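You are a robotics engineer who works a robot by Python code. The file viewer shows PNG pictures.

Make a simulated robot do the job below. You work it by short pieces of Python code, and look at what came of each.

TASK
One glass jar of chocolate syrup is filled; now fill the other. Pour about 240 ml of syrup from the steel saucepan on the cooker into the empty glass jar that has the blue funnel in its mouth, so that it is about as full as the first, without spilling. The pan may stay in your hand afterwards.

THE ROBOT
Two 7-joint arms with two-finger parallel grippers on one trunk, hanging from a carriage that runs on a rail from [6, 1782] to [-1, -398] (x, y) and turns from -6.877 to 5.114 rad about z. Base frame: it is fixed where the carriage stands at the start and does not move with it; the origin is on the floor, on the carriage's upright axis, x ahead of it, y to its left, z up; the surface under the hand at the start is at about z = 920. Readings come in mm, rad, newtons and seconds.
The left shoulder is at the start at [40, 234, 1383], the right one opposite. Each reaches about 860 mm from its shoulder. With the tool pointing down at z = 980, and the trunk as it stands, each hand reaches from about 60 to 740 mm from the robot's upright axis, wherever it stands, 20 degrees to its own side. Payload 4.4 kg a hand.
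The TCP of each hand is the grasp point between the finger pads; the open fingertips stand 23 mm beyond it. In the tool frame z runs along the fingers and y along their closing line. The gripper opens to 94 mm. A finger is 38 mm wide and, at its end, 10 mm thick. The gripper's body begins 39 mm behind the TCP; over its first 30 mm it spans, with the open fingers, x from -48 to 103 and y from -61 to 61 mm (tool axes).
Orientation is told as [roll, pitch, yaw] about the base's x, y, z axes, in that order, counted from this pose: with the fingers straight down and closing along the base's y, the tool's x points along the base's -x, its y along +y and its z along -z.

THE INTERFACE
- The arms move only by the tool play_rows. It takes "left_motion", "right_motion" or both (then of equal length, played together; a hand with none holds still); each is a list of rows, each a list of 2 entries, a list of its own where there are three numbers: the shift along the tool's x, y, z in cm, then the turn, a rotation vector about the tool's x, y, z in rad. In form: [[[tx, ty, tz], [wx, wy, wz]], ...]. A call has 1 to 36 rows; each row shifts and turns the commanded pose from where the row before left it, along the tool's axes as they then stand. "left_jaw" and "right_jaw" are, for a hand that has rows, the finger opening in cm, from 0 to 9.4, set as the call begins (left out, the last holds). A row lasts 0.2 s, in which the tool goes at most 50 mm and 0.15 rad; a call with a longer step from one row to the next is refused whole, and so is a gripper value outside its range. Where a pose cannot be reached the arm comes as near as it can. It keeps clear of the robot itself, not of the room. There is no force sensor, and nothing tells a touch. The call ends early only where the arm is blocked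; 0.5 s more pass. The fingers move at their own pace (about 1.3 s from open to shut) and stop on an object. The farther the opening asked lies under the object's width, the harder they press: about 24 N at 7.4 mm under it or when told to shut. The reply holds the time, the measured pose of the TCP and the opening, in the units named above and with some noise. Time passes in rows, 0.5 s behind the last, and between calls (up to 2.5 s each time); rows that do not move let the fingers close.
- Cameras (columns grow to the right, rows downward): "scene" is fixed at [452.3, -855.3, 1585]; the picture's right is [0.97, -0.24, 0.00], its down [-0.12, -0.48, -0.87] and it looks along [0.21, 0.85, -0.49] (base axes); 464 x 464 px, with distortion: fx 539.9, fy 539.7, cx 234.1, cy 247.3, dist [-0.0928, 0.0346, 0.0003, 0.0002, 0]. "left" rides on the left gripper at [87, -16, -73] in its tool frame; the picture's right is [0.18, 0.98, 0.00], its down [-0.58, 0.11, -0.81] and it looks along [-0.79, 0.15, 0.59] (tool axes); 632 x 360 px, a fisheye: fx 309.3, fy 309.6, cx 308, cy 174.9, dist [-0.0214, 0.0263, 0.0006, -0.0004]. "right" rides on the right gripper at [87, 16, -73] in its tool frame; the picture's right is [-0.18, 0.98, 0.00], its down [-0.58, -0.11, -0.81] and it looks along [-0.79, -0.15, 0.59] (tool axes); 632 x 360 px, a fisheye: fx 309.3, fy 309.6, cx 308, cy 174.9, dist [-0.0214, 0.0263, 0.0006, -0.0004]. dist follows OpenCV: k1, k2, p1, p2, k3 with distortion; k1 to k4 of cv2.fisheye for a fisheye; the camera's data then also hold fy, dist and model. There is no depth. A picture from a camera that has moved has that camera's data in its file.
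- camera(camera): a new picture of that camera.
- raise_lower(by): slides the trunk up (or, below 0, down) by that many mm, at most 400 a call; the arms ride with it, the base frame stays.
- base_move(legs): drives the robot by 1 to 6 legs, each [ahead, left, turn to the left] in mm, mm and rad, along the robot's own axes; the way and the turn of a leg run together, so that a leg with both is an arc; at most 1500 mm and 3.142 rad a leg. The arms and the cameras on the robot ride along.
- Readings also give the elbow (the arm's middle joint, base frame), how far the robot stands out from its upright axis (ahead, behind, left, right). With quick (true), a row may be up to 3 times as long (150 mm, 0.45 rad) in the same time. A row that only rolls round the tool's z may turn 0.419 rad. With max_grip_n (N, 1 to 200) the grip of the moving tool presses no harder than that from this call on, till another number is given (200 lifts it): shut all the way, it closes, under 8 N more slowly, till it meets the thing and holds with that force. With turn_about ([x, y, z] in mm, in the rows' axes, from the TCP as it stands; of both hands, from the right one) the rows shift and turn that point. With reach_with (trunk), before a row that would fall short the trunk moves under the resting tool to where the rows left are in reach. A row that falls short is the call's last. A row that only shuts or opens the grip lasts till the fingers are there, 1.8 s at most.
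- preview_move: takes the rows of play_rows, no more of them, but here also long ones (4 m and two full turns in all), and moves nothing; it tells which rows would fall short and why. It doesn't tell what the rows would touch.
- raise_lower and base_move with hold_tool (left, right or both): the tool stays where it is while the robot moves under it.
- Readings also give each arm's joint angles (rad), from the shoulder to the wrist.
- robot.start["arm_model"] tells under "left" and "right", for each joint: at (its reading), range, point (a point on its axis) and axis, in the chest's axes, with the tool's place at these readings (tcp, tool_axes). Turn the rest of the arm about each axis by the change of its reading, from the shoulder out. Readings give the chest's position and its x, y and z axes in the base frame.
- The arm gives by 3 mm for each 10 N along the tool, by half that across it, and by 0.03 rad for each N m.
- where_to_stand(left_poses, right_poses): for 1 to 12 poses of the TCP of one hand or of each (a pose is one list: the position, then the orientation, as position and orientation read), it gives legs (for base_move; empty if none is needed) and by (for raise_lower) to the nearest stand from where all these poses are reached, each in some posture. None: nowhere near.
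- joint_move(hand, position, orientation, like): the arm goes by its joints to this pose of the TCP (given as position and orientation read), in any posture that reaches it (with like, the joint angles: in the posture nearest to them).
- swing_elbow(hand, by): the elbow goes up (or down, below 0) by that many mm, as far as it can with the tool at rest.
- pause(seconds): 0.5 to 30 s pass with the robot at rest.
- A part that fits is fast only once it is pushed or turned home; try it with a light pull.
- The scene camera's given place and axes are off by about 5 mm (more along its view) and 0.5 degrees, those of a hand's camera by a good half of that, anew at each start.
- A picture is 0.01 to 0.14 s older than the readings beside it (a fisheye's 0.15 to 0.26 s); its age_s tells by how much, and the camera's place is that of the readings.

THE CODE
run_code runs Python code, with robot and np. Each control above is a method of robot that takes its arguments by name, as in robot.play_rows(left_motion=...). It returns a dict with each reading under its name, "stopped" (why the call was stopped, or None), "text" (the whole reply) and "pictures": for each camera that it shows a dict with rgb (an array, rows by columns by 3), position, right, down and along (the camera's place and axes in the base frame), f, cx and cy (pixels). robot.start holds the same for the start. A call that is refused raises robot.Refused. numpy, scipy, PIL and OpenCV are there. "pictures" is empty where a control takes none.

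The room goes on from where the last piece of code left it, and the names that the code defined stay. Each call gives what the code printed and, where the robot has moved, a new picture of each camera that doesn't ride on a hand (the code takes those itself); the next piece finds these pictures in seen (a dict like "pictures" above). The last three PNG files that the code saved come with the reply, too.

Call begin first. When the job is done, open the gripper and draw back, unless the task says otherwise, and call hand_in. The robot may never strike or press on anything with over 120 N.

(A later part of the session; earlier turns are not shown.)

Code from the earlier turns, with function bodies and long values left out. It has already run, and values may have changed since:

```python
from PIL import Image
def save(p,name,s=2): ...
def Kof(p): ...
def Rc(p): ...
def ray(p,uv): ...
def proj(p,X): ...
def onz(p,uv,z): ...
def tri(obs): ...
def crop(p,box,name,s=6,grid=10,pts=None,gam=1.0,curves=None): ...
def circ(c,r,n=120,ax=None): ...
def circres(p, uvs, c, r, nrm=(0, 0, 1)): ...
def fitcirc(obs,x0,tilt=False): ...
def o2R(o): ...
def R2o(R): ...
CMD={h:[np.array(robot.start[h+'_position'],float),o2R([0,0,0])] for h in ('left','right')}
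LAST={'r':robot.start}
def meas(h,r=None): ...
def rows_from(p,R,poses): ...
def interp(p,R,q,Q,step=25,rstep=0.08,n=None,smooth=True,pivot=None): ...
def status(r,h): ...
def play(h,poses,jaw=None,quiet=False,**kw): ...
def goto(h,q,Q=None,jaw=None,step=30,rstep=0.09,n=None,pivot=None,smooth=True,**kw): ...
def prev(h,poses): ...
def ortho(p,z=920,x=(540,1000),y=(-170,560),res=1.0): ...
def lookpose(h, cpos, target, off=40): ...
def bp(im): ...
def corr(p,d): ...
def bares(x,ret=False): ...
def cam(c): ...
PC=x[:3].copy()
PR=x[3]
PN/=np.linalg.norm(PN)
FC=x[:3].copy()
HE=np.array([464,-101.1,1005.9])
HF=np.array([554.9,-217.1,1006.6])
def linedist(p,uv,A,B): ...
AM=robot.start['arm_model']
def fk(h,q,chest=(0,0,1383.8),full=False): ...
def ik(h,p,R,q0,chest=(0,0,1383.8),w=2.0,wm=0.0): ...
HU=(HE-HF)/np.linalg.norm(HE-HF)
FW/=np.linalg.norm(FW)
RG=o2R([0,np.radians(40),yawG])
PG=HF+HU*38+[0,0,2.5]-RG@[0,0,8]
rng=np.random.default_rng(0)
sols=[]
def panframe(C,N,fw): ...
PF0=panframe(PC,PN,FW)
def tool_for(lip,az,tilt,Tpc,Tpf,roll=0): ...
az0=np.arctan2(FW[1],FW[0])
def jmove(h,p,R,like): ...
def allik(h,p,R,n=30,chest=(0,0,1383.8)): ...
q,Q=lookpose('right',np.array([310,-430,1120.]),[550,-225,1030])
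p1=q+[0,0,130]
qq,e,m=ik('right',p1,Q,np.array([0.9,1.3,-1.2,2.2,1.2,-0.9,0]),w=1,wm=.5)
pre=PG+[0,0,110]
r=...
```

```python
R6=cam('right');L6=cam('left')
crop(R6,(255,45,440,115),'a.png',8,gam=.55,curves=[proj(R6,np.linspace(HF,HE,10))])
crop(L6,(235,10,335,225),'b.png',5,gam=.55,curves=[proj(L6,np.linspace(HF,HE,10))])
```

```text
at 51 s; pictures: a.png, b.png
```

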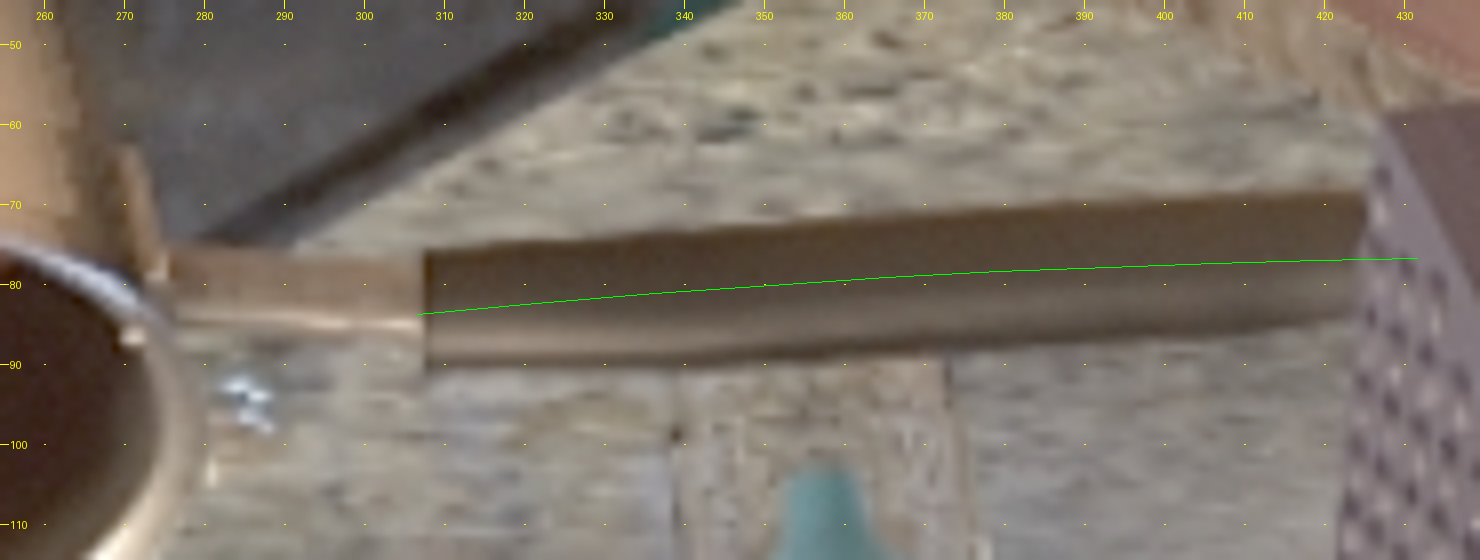

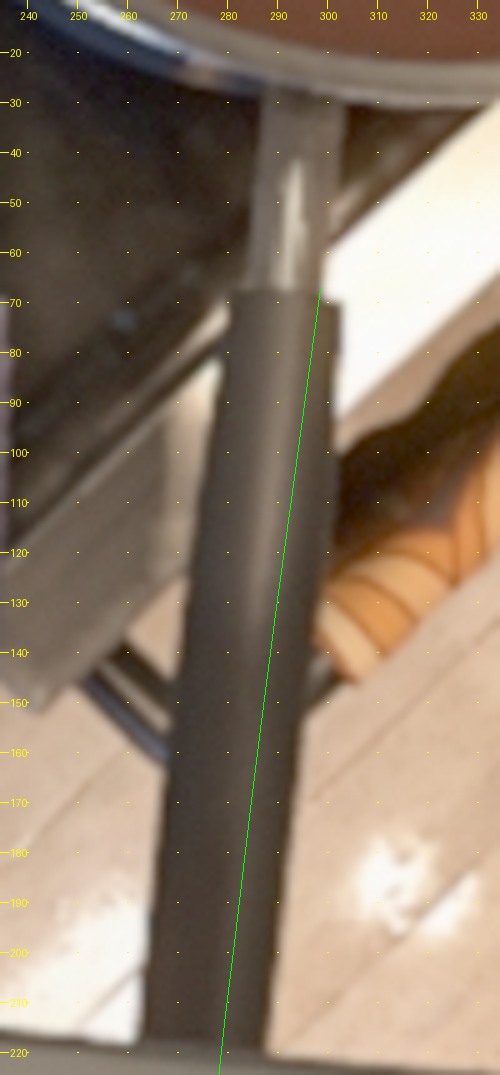

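```python
for k,p,uvs in [('R6',R6,[(308,75.7),(308,90.8),(330,74),(330,90.5),(360,71.5),(360,89.2),(400,69),(400,86.7),(422,68.3),(422,84.2)]),('L6',L6,[(280.3,69),(302.7,71),(276,100),(301.7,102),(270.5,140),(297,143),(266,180),(292,183),(262,215),(288,218)])]:
    for a,b in zip(uvs[::2],uvs[1::2]):
        s1,d1,n=linedist(p,a,HF,HE);s2,d2,n2=linedist(p,b,HF,HE);print(k,(s1+s2)/2,'width',round(abs(d1-d2),1),'off',round((d1+d2)/2,1),(n+n2)/2)
```

```text
R6 1.5 width 16.6 off -0.4 [0.265 0.213 0.94 ]
R6 25.65 width 18.3 off 0.7 [0.263 0.212 0.941]
R6 59.35 width 19.8 off 0.9 [0.262 0.211 0.941]
R6 106.7 width 20.5 off 0.2 [0.263 0.212 0.941]
R6 134.65 width 18.8 off -0.9 [0.266 0.214 0.939]
L6 2.65 width 16.5 off 4.8 [ 0.785  0.615 -0.059]
L6 25.85 width 18.9 off 3.6 [ 0.785  0.615 -0.064]
L6 56.4 width 20.0 off 3.5 [ 0.785  0.615 -0.065]
L6 87.65 width 20.3 off 3.4 [ 0.785  0.615 -0.066]
L6 116.95 width 21.0 off 3.3 [ 0.785  0.615 -0.066]
at 51 s; pictures: none, as the robot has not moved
```

```python
sh=3.0*np.array([0.787,0.617,0])+[0,0,0.7]
HF2=HF+sh;HE2=HE+sh
hf=-HU                        # along the handle, toward the pan
hup=PN-hf*(PN@hf);hup/=np.linalg.norm(hup)
a=np.radians(52)
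zt=hf*np.cos(a)-hup*np.sin(a); xt=hf*np.sin(a)+hup*np.cos(a); RG=np.c_[xt,np.cross(zt,xt),zt]
print(R2o(RG))
PG=HF2+HU*42+hup*5.0; print(PG)
goto('left',PG+hup*60,RG)
r=goto('left',PG+hup*14,RG,step=12)
def toolcur(p,tp,Rt,y=10):
    L=lambda a,b:proj(p,[tp+Rt@v for v in np.linspace(a,b,8)])
    return [np.vstack([L([-19,y,-39],[-19,y,23]),L([-19,y,23],[19,y,23]),L([19,y,23],[19,y,-39])]),np.vstack([L([-26,0,-46],[-48,0,-46]),L([-48,0,-46],[-48,0,-80])])]
R7=cam('right');L7=cam('left')
crop(R7,(255,45,440,200),'a.png',7,gam=.55,curves=toolcur(R7,*meas('left'),30))
save(L7,'b.png',2)
```

```text
[-0.18   0.66   2.125]
[ 530.785 -182.607 1012.05 ]
left t 51.7 pos [ 523.  -187.8 1070.6] ori [-0.181, 0.659, 2.128] w 59.8 err [-0.941 -0.187 -0.848] [ 0.001 -0.     0.004] stopped None
left t 53.5 pos [ 529.3 -184.1 1025.8] ori [-0.18, 0.659, 2.128] w 59.8 err [ 0.112 -0.325 -0.11 ] [0.001 0.    0.003] stopped None
at 54 s; pictures: scene, a.png, b.png
```

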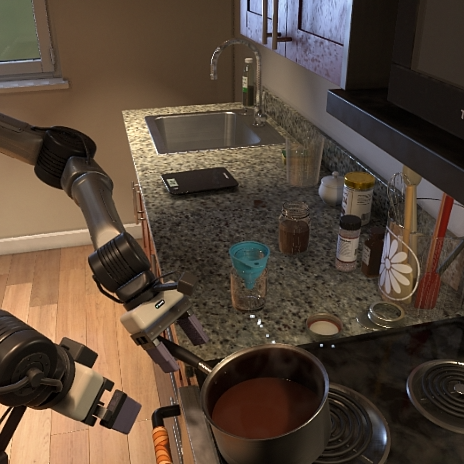

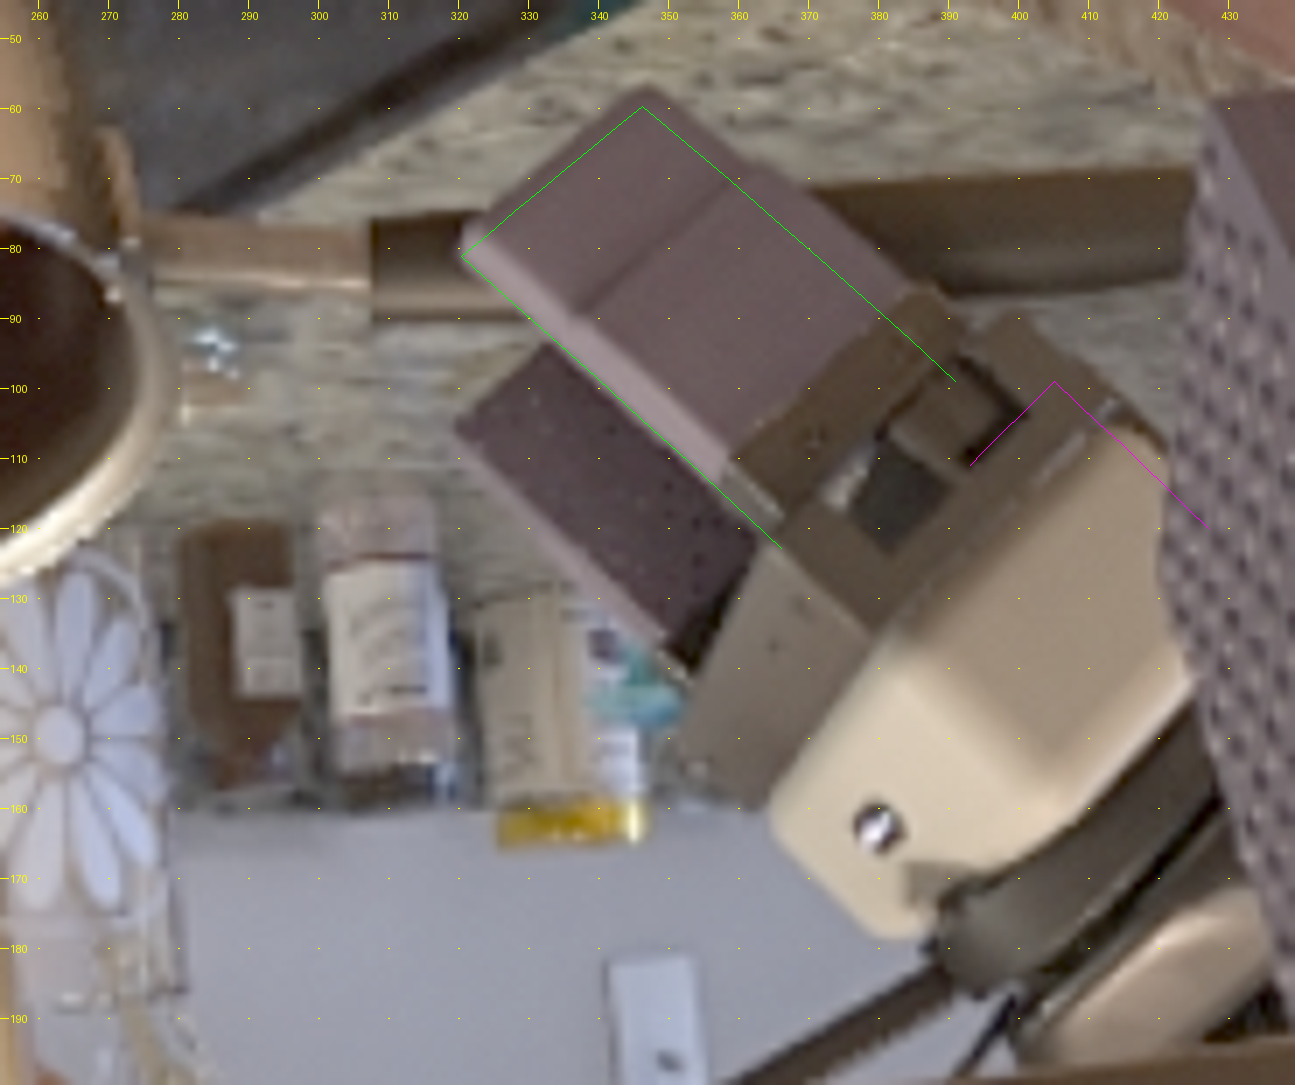

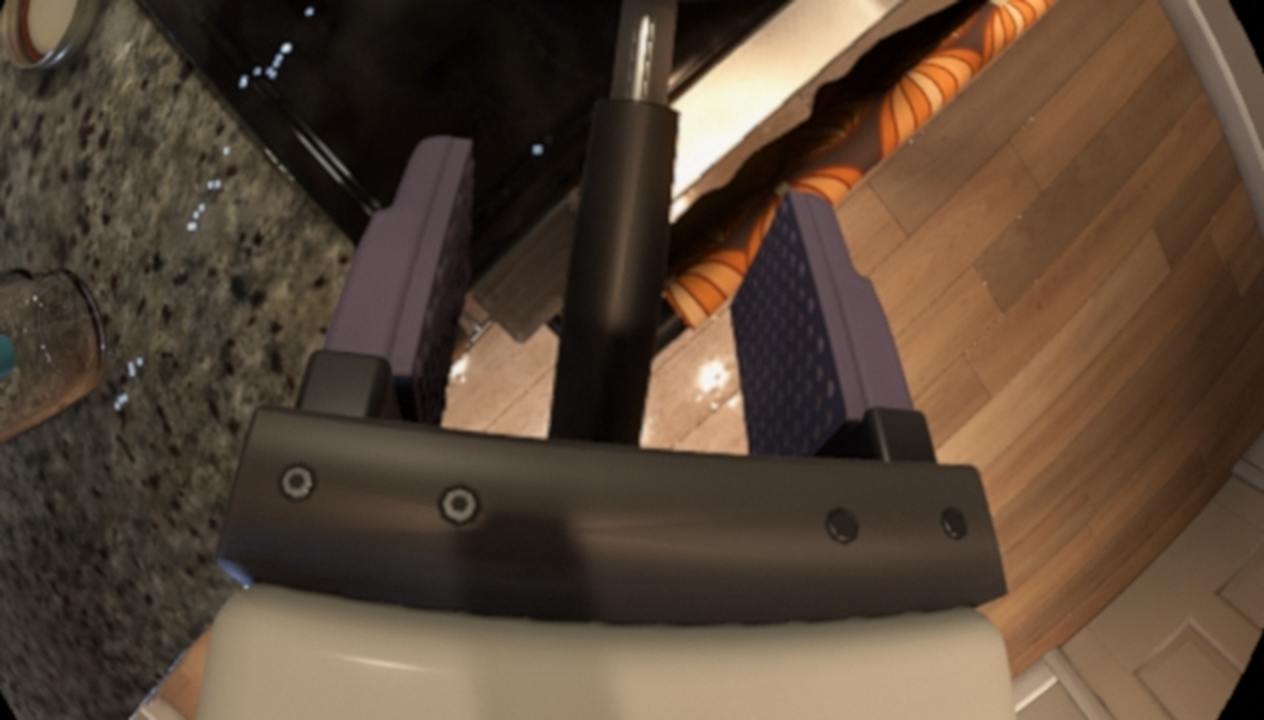

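```python
tp,Rt=meas('left')
offs=[]
for uv in [(318,61),(308.5,140),(300,200)]:
    d=ray(L7,uv);t=((HF2-L7['position'])@hup)/(d@hup);X=L7['position']+t*d;print(Rt.T@(X-tp));offs.append((Rt.T@(X-tp))[1])
dy=np.mean(offs)
PGc=PG+RG[:,1]*dy*0.8
r=goto('left',PGc,RG,step=6)
Sa=cam('scene');Ra=cam('right');La=cam('left')
r=play('left',[tuple(CMD['left'])]*8,jaw=0)
Sb=cam('scene');Rb=cam('right');Lb=cam('left')
crop(Rb,(110,0,440,200),'a.png',4,gam=.55,grid=20)
save(Lb,'b.png',2)
```

```text
[15.931 -0.75  36.371]
[-10.643   0.052  15.674]
[-32.196   0.075  -1.113]
left t 54.8 pos [ 530.9 -182.8 1012.6] ori [-0.18, 0.659, 2.128] w 59.8 err [-0.015 -0.294  0.526] [0.001 0.    0.003] stopped None
left t 57.3 pos [ 531.3 -182.5 1012.8] ori [-0.179, 0.659, 2.131] w 20.8 err [0.385 0.006 0.726] [0.001 0.001 0.005] stopped None
at 57 s; pictures: scene, a.png, b.png
```

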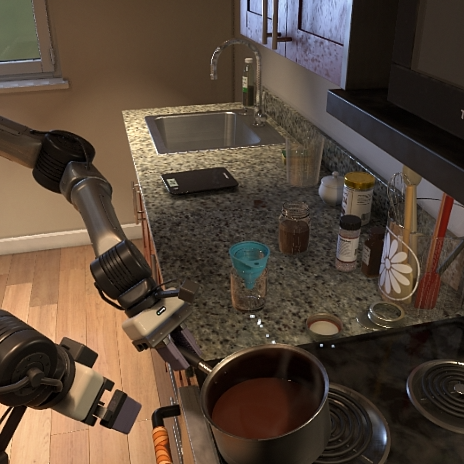

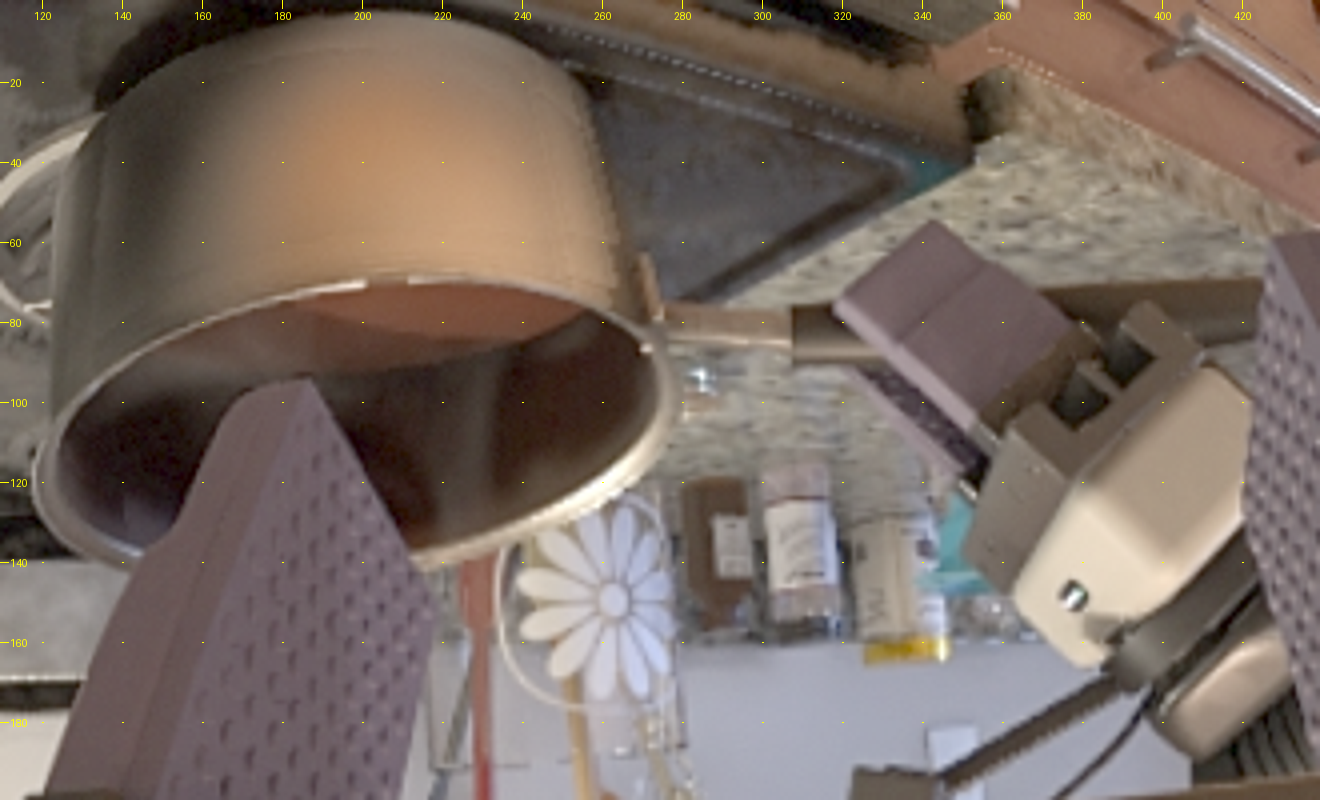

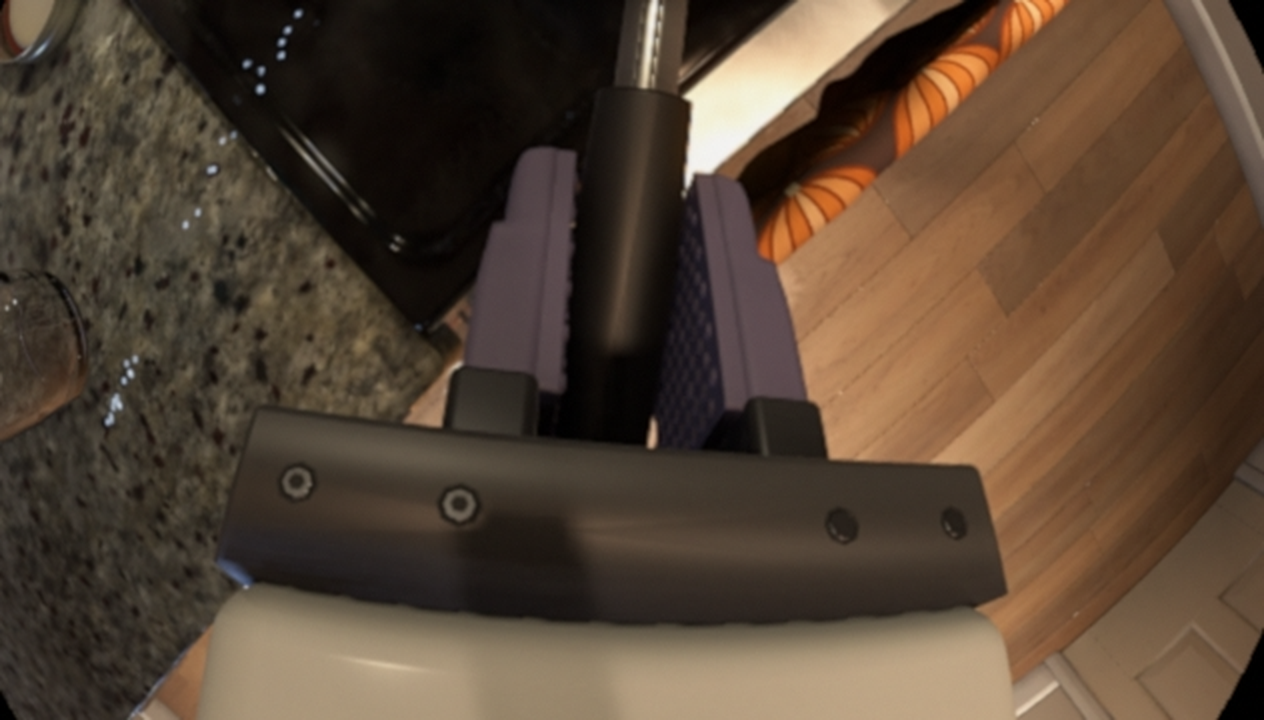

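```python
tp,Rt=meas('left');TP0,RT0=tp.copy(),Rt.copy()
Tpc=Rt.T@(PC-tp);Tpf=Rt.T@PF0
Th=[Rt.T@(HF2-tp),Rt.T@(HE2-tp)]
def pan_now(r=None):
    tp,Rt=meas('left',r); return tp+Rt@Tpc,Rt@Tpf
def pancur(p,C,F):
    t=np.linspace(0,2*np.pi,90);ring=np.outer(np.cos(t),F[:,0])+np.outer(np.sin(t),F[:,1])
    return [proj(p,C+PR*ring),proj(p,C-90*F[:,2]+87*ring)]
def look(names=('a.png','b.png','c.png')):
    S=cam('scene');R=cam('right');L=cam('left');C,F=pan_now();tp,Rt=meas('left')
    hl=np.linspace(tp+Rt@Th[0],tp+Rt@Th[1],10)
    crop(S,(110,270,350,464),names[0],4,gam=.6,grid=20,curves=pancur(S,C,F))
    crop(R,(110,0,440,200),names[1],4,gam=.55,grid=20,curves=pancur(R,C,F)+[proj(R,hl)])
    a=np.hstack([Lb['rgb'][0:230,210:430],L['rgb'][0:230,210:430]]);Image.fromarray((255*(a/255.)**.6).astype(np.uint8)).resize((1320,690),Image.BICUBIC).save(names[2])
    return S,R,L
for i in range(2):
    r=goto('left',CMD['left'][0]+[0,0,7],n=5)
S,R,L=look()
```

```text
left t 58.6 pos [ 531.3 -182.7 1018. ] ori [-0.177, 0.657, 2.129] w 20.8 err [ 0.385 -0.194 -1.074] [0.002 0.004 0.002] stopped None
left t 59.9 pos [ 530.  -182.4 1024.2] ori [-0.175, 0.635, 2.131] w 21.0 err [-0.915  0.106 -1.874] [0.019 0.017 0.003] stopped None
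at 60 s; pictures: scene, a.png, b.png, c.png
```

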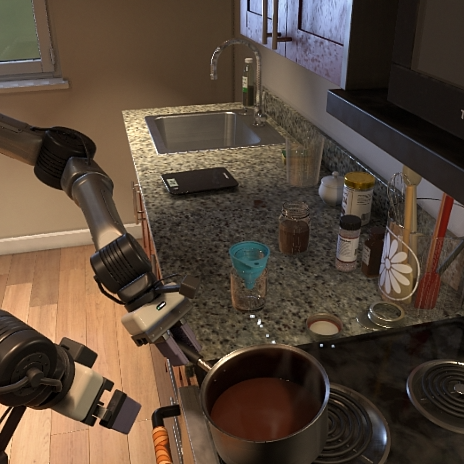

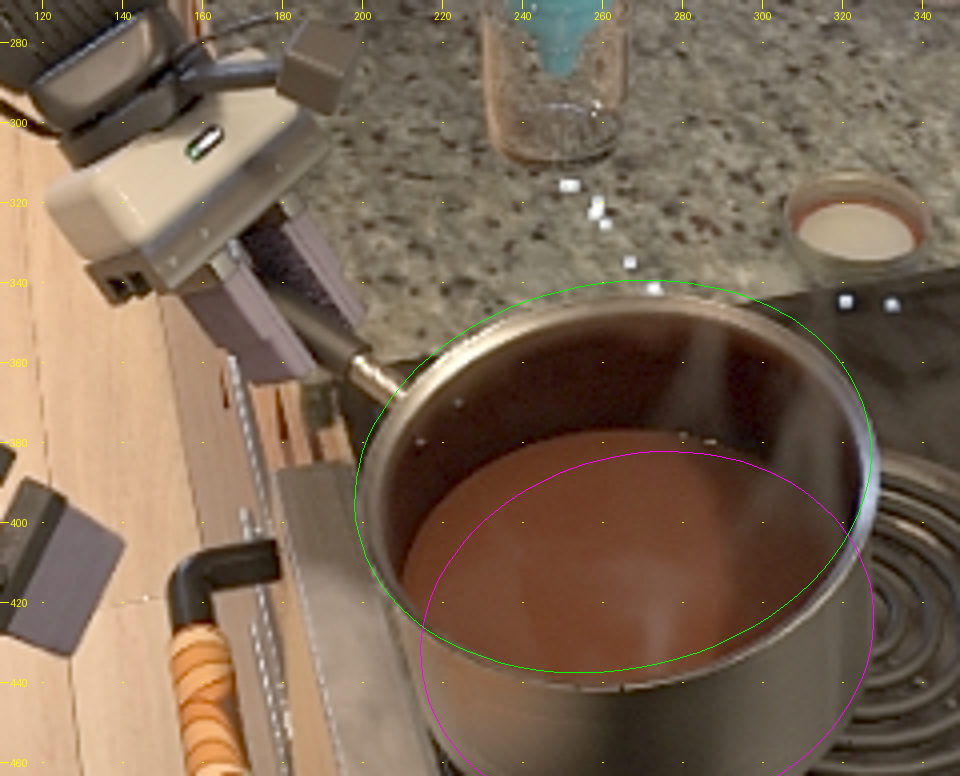

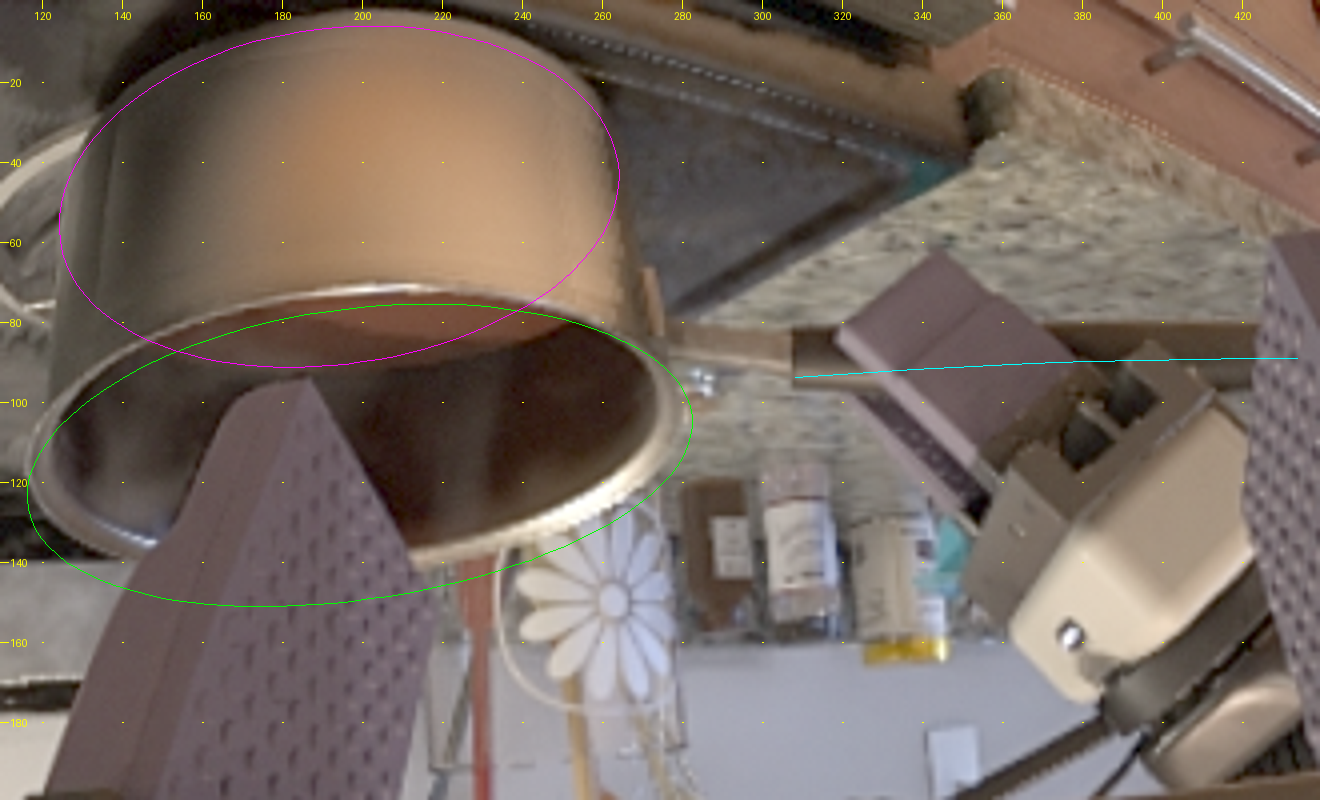

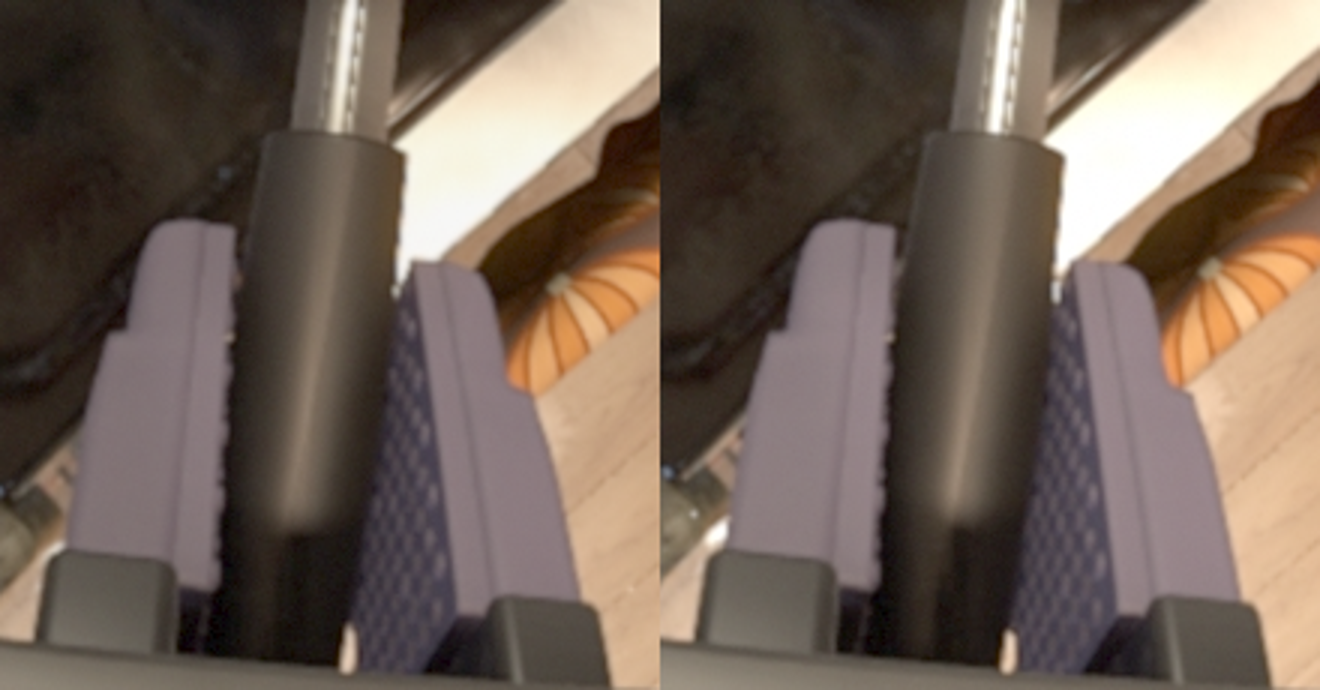

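```python
for i in range(2):
    r=goto('left',CMD['left'][0]+[0,0,7],n=5)
S,R,L=look()
```

```text
left t 61.6 pos [ 530.6 -182.6 1031.4] ori [-0.177, 0.639, 2.137] w 21.0 err [-0.315 -0.094 -1.674] [0.017 0.013 0.01 ] stopped None
left t 63.0 pos [ 531.1 -183.4 1039.6] ori [-0.176, 0.646, 2.135] w 21.0 err [ 0.185 -0.894 -0.474] [0.01  0.01  0.008] stopped None
at 63 s; pictures: scene, a.png, b.png, c.png
```

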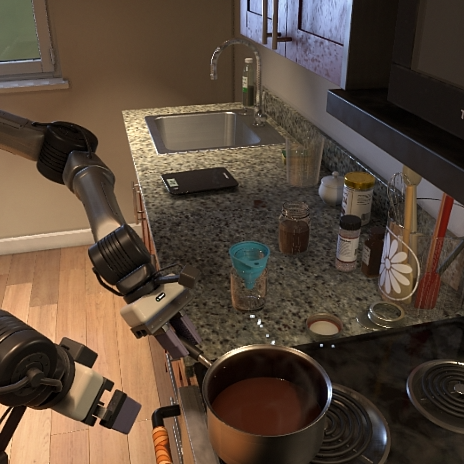

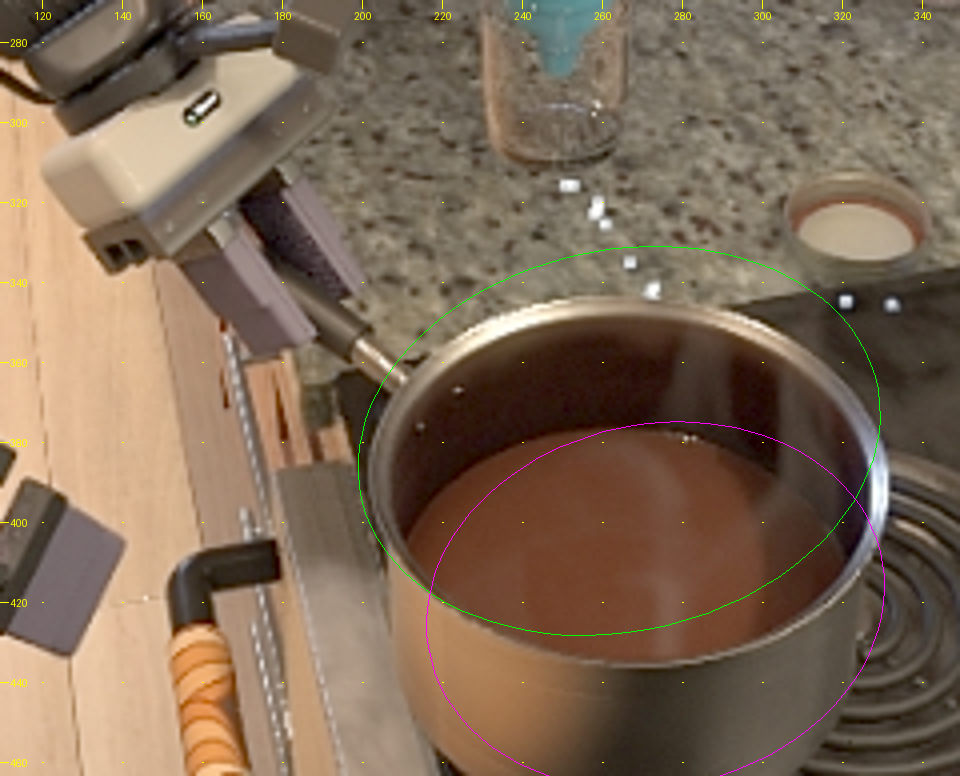

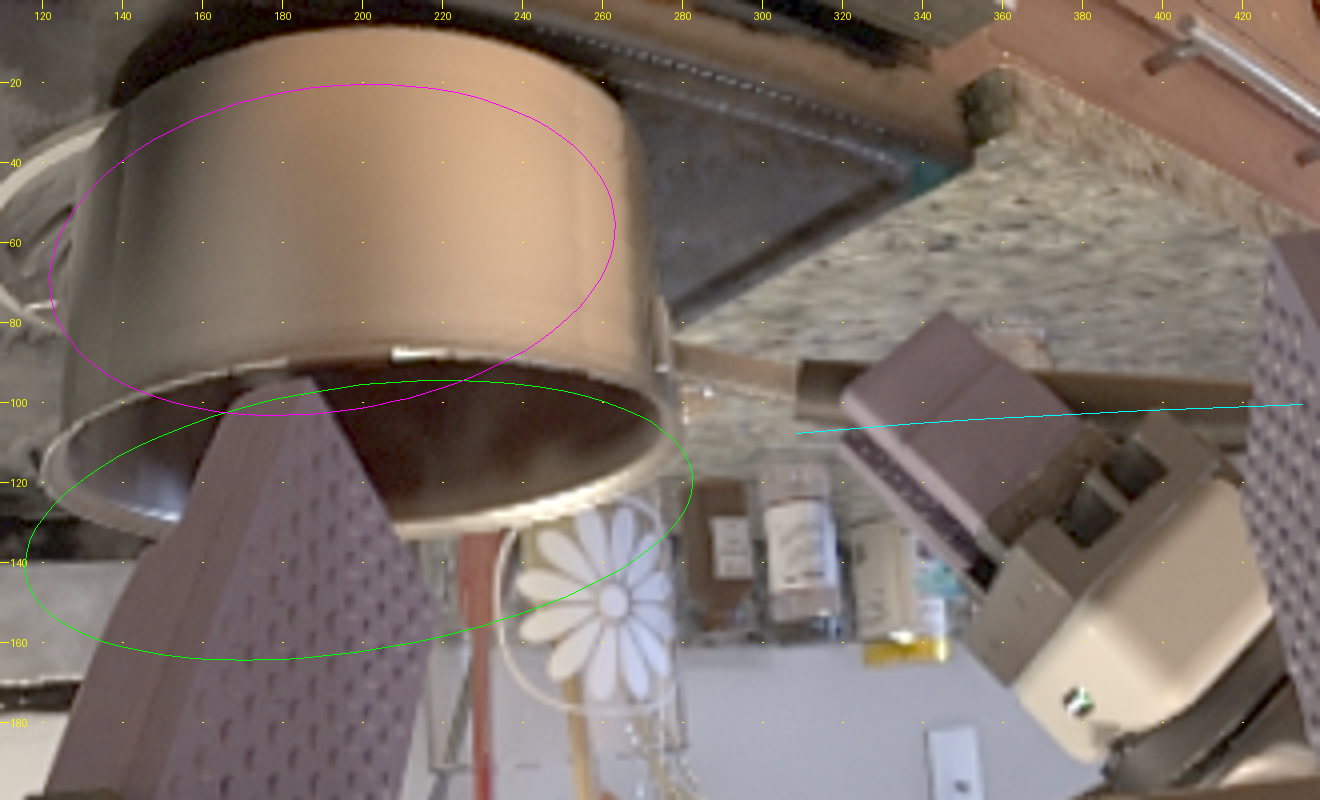

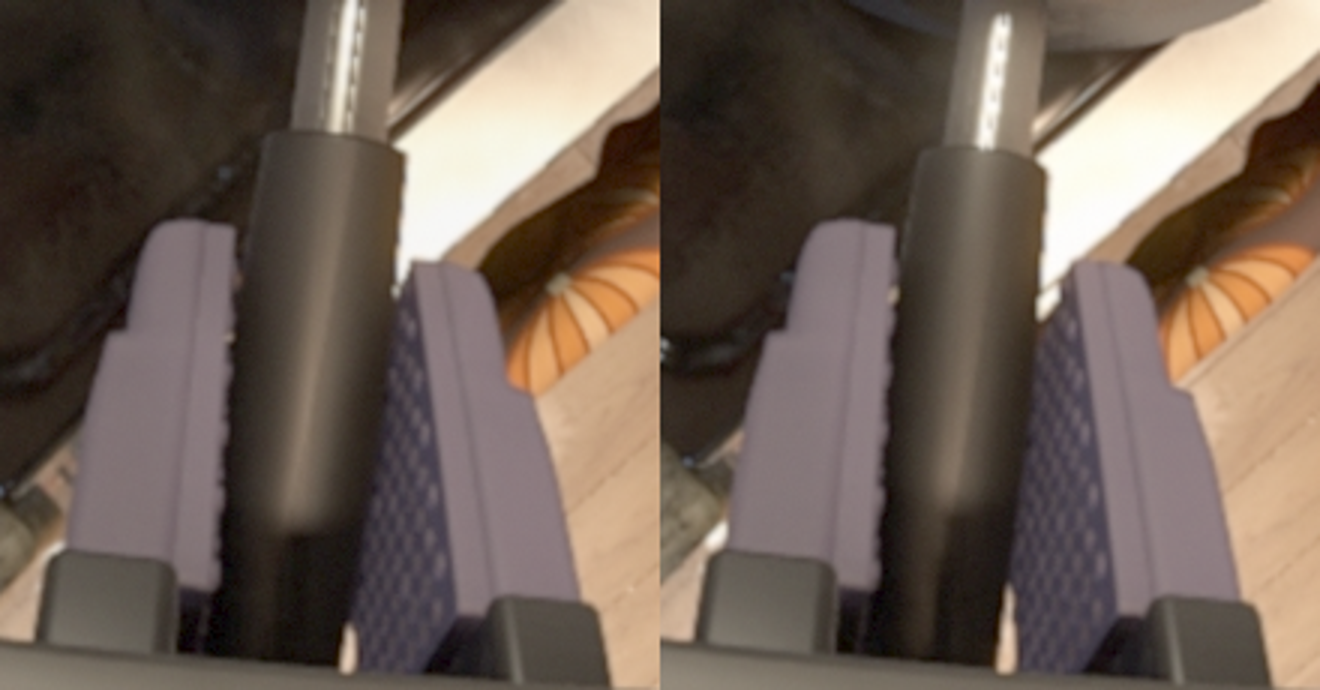

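```python
print(LAST['r']['left_joint angles'],LAST['r']['chest position'])
for i in range(3):
    r=robot.pause(seconds=2);LAST['r']=r;status(r,'left');print(r['left_joint angles'],r['chest position'])
S2=cam('scene');R2b=cam('right');L2b=cam('left')
def pair(a,b,box,name,s=4,gam=.6):
    x0,y0,x1,y1=box
    im=np.hstack([a['rgb'][y0:y1,x0:x1],b['rgb'][y0:y1,x0:x1]]);Image.fromarray((255*(im/255.)**gam).astype(np.uint8)).resize((int(im.shape[1]*s),int(im.shape[0]*s)),Image.BICUBIC).save(name)
pair(R,R2b,(260,60,440,150),'a.png');pair(L,L2b,(210,0,430,230),'b.png',3)
pan_s2=[(201.3,392),(210,366),(230,350.5),(262,343.3),(290,347),(315,360),(331.5,392),(320,417),(300,430),(272,436),(240,431),(215,416)]
pan_r2=[(119.5,119),(130,105),(160,92),(210,85.5),(250,90),(278.5,106),(270,120),(240,130),(212,134),(140,130)]
print(fitcirc([(S,pan_s2),(R,pan_r2)],[635,-311,1030,93],True))
```

```text
[1.15, -0.026, -1.662, 1.342, -2.489, 0.937, 0.688] [0.5, 1.3, 1387.4]
left t 65.0 pos [ 531.2 -183.3 1039.6] ori [-0.177, 0.646, 2.135] w 21.0 err [ 0.285 -0.794 -0.474] [0.011 0.009 0.008] stopped None
[1.15, -0.026, -1.662, 1.342, -2.489, 0.935, 0.686] [0.5, 1.3, 1387.4]
left t 67.0 pos [ 531.2 -183.3 1039.6] ori [-0.177, 0.646, 2.135] w 21.0 err [ 0.285 -0.794 -0.474] [0.011 0.009 0.008] stopped None
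[1.15, -0.026, -1.662, 1.342, -2.489, 0.935, 0.686] [0.5, 1.3, 1387.4]
left t 69.0 pos [ 531.2 -183.3 1039.6] ori [-0.177, 0.646, 2.135] w 21.0 err [ 0.285 -0.794 -0.474] [0.011 0.009 0.008] stopped None
[1.15, -0.026, -1.662, 1.342, -2.489, 0.935, 0.686] [0.5, 1.3, 1387.4]
(array([ 636.684, -309.286, 1027.205,   92.614,   -0.012,   -0.013]), array([ 1.5,  0.5,  0.5,  0.3,  0.3,  0.4,  0.6,  0. , -0.3, -0.2, -0.3,  0.1,  0.5, -1.4,  0.1,  1.1,  0.3, -2. , -0.4, -0.1, -0.2, -1.2]))
at 69 s; pictures: scene, a.png, b.png
```

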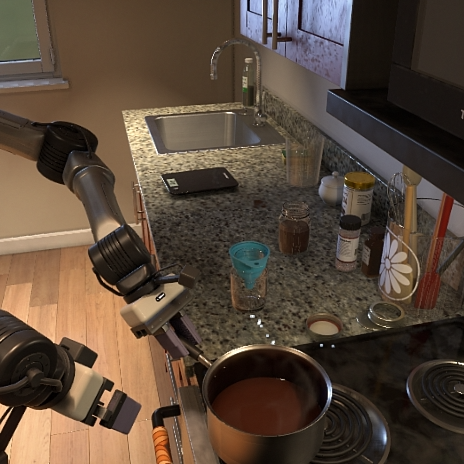

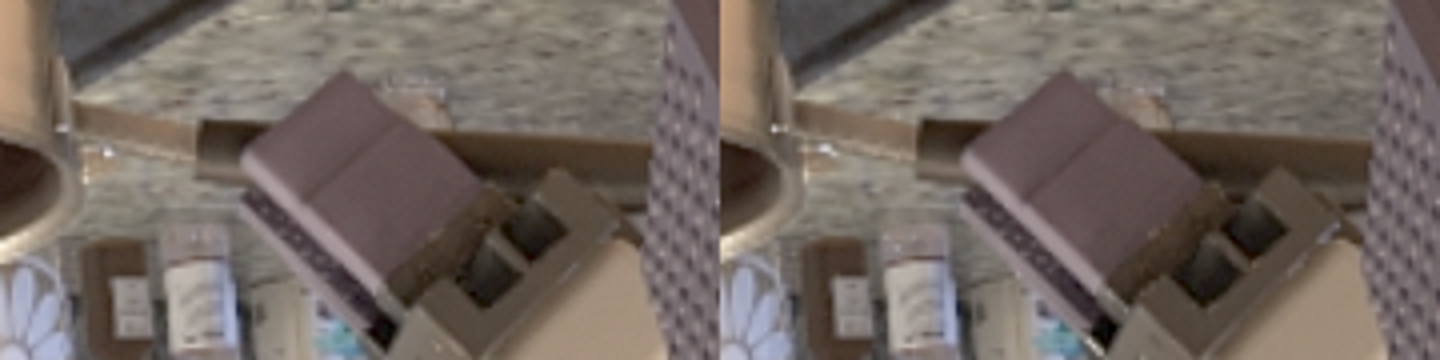

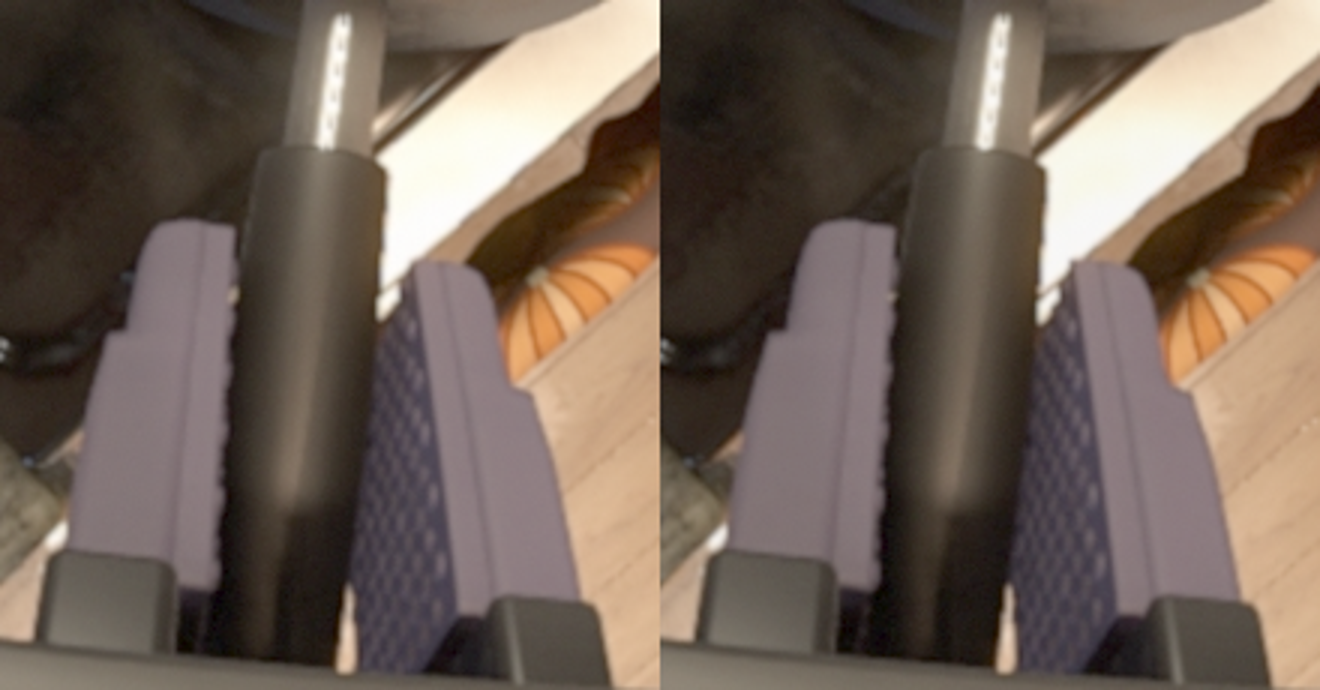

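```python
C1=np.array([636.7,-309.3,1027.2]);N1=np.array([-0.012,-0.013,1])
F1=panframe(C1,N1,FW)
dR=PF0@F1.T
tp,Rt=meas('left')
q=PC+dR@(tp-C1);Q=dR@Rt
print(q,R2o(Q),'first',TP0,R2o(RT0))
def vgrip(side,s,beta=52,HFa=None,HUa=None,up=None,xs=1):
    HFa=HF2 if HFa is None else HFa;HUa=HU if HUa is None else HUa;up=PN if up is None else up
    hf=-HUa;u=up-hf*(up@hf);u/=np.linalg.norm(u);sd=np.cross(u,hf)*side
    b=np.radians(beta);z=hf*np.cos(b)+sd*np.sin(b);x=(hf*np.sin(b)-sd*np.cos(b))*xs
    return HFa+HUa*s,np.c_[x,np.cross(z,x),z]
for side in (1,-1):
    P_,R_=vgrip(side,30);print('side',side,P_,R_[:,2])
    so=allik('left',P_,R_)
    tc=R_.T@(PC-P_);tf=R_.T@PF0
    for az in (az0,-1.3):
        dirv=np.array([np.cos(az),np.sin(az),0]);lip=FC-13*dirv+[0,0,40]
        keyp=[(P_,R_),tool_for(PC+PF0[:,0]*PR+[-20,0,140],az0,-.3,tc,tf),tool_for(lip+[0,0,120],az,-.3,tc,tf),tool_for(lip+[0,0,20],az,.45,tc,tf),tool_for(lip,az,.7,tc,tf),tool_for(lip,az,1.0,tc,tf)]
        for q0 in so:
            qq=q0.copy();ms=[]
            for a,b in zip([keyp[0]]+keyp[:-1],keyp):
                for PP,RR in interp(*a,*b,n=5,smooth=False): qq,e,m=ik('left',PP,RR,qq,w=1,wm=0.5)
                ms.append((round(e),round(m,2),round(qq[5],2)))
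            print('  az',round(az,2),q0,ms)
```

```text
[ 525.492 -185.214 1016.82 ] [-0.368  0.762  2.   ] first [ 531.3 -182.5 1012.8] [-0.179  0.659  2.131]
side 1 [ 538.757 -191.636 1007.158] [ 0.993 -0.003  0.114]
   [ 0.579 -0.343 -1.286  0.776  1.808  1.182  0.259] 0.06 [ 234.774   80.237 1101.782]
   [ 0.72  -0.326 -1.598  0.776 -1.002 -1.324 -2.819] 0.08 [ 266.726   84.916 1124.02 ]
  az -0.91 [ 0.579 -0.343 -1.286  0.776  1.808  1.182  0.259] [(0, np.float64(0.06), np.float64(1.18)), (0, np.float64(0.12), np.float64(1.23)), (0, np.float64(0.57), np.float64(0.88)), (25, np.float64(0.0), np.float64(1.16)), (0, np.float64(0.04), np.float64(1.43)), (0, np.float64(0.18), np.float64(1.69))]
  az -0.91 [ 0.72  -0.326 -1.598  0.776 -1.002 -1.324 -2.819] [(0, np.float64(0.08), np.float64(-1.32)), (0, np.float64(0.08), np.float64(-1.47)), (0, np.float64(0.37), np.float64(-1.21)), (0, np.float64(0.0), np.float64(-1.26)), (25, np.float64(0.0), np.float64(-1.19)), (103, np.float64(0.0), np.float64(-1.18))]
  az -1.3 [ 0.579 -0.343 -1.286  0.776  1.808  1.182  0.259] [(0, np.float64(0.06), np.float64(1.18)), (0, np.float64(0.12), np.float64(1.23)), (0, np.float64(0.95), np.float64(0.34)), (0, np.float64(0.0), np.float64(0.54)), (46, np.float64(0.0), np.float64(0.51)), (118, np.float64(0.0), np.float64(0.36))]
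  az -1.3 [ 0.72  -0.326 -1.598  0.776 -1.002 -1.324 -2.819] [(0, np.float64(0.08), np.float64(-1.32)), (0, np.float64(0.08), np.float64(-1.47)), (0, np.float64(0.94), np.float64(-0.64)), (0, np.float64(0.0), np.float64(-0.53)), (37, np.float64(0.0), np.float64(-0.53)), (118, np.float64(0.0), np.float64(-0.35))]
side -1 [ 538.757 -191.636 1007.158] [-0.234 -0.966 -0.108]
   [ 0.942 -0.226 -1.361  0.372 -0.482  1.142 -0.526] 0.18 [ 333.532  120.53  1178.612]
   [ 0.857 -0.269 -0.843  0.37   2.092 -1.217  2.698] 0.13 [ 321.927  112.311 1167.367]
   [ 1.101 -0.265 -2.268  0.372 -2.599 -1.147  2.415] 0.14 [ 347.665  113.191 1205.25 ]
  az -0.91 [ 0.942 -0.226 -1.361  0.372 -0.482  1.142 -0.526] [(0, np.float64(0.17), np.float64(1.14)), (0, np.float64(0.36), np.float64(0.96)), (0, np.float64(0.43), np.float64(1.58)), (0, np.float64(0.58), np.float64(1.43)), (0, np.float64(0.51), np.float64(1.5)), (0, np.float64(0.32), np.float64(1.69))]
  az -0.91 [ 0.857 -0.269 -0.843  0.37   2.092 -1.217  2.698] [(0, np.float64(0.13), np.float64(-1.22)), (0, np.float64(0.1), np.float64(-1.09)), (0, np.float64(0.09), np.float64(-1.66)), (100, np.float64(0.0), np.float64(-1.47)), (144, np.float64(0.0), np.float64(-2.01)), (209, np.float64(0.0), np.float64(-2.01))]
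  az -0.91 [ 1.101 -0.265 -2.268  0.372 -2.599 -1.147  2.415] [(0, np.float64(0.13), np.float64(-1.15)), (0, np.float64(0.31), np.float64(-1.01)), (0, np.float64(0.2), np.float64(-1.62)), (0, np.float64(0.0), np.float64(-1.38)), (78, np.float64(0.0), np.float64(-1.37)), (181, np.float64(0.0), np.float64(-1.38))]
  az -1.3 [ 0.942 -0.226 -1.361  0.372 -0.482  1.142 -0.526] [(0, np.float64(0.17), np.float64(1.14)), (0, np.float64(0.36), np.float64(0.96)), (80, np.float64(0.0), np.float64(2.01)), (39, np.float64(0.0), np.float64(2.01)), (37, np.float64(0.0), np.float64(2.01)), (48, np.float64(0.0), np.float64(2.01))]
  az -1.3 [ 0.857 -0.269 -0.843  0.37   2.092 -1.217  2.698] [(0, np.float64(0.13), np.float64(-1.22)), (0, np.float64(0.1), np.float64(-1.09)), (82, np.float64(0.0), np.float64(-2.01)), (45, np.float64(0.0), np.float64(-2.01)), (73, np.float64(0.0), np.float64(-2.01)), (130, np.float64(0.0), np.float64(-2.01))]
  az -1.3 [ 1.101 -0.265 -2.268  0.372 -2.599 -1.147  2.415] [(0, np.float64(0.13), np.float64(-1.15)), (0, np.float64(0.31), np.float64(-1.01)), (82, np.float64(0.0), np.float64(-2.01)), (41, np.float64(0.0), np.float64(-2.01)), (74, np.float64(0.0), np.float64(-2.01)), (166, np.float64(0.0), np.float64(-2.01))]
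at 69 s; pictures: none, as the robot has not moved
```

```python
r=goto('left',q,Q,n=14)
S3=cam('scene');R3b=cam('right')
r=play('left',[tuple(CMD['left'])]*6,jaw=4.5)
r=goto('left',CMD['left'][0]+PN*90,step=15)
S4=cam('scene');R4b=cam('right')
pair(R3b,R4b,(110,0,440,200),'a.png',2.4)
crop(S4,(110,300,350,464),'b.png',4,gam=.6,grid=20,curves=pancur(S4,PC,PF0)+[proj(S4,np.linspace(HF2,HE2,5))])
crop(R4b,(110,0,440,200),'c.png',4,gam=.55,grid=20,curves=pancur(R4b,PC,PF0)+[proj(R4b,np.linspace(HF2,HE2,15))])
```

```text
left t 72.3 pos [ 522.6 -185.6 1020.7] ori [-0.368, 0.757, 1.997] w 21.0 err [-2.892 -0.386  3.88 ] [ 0.004  0.002 -0.003] stopped None
left t 74.6 pos [ 523.2 -184.8 1018.3] ori [-0.366, 0.762, 2.002] w 44.7 err [-2.292  0.414  1.48 ] [-0.001  0.001  0.001] stopped None
left t 76.9 pos [ 507.3 -182.8 1104.9] ori [-0.365, 0.763, 2.004] w 44.7 err [-0.772  0.617 -0.2  ] [-0.002  0.001  0.002] stopped None
at 77 s; pictures: scene, a.png, b.png, c.png
```

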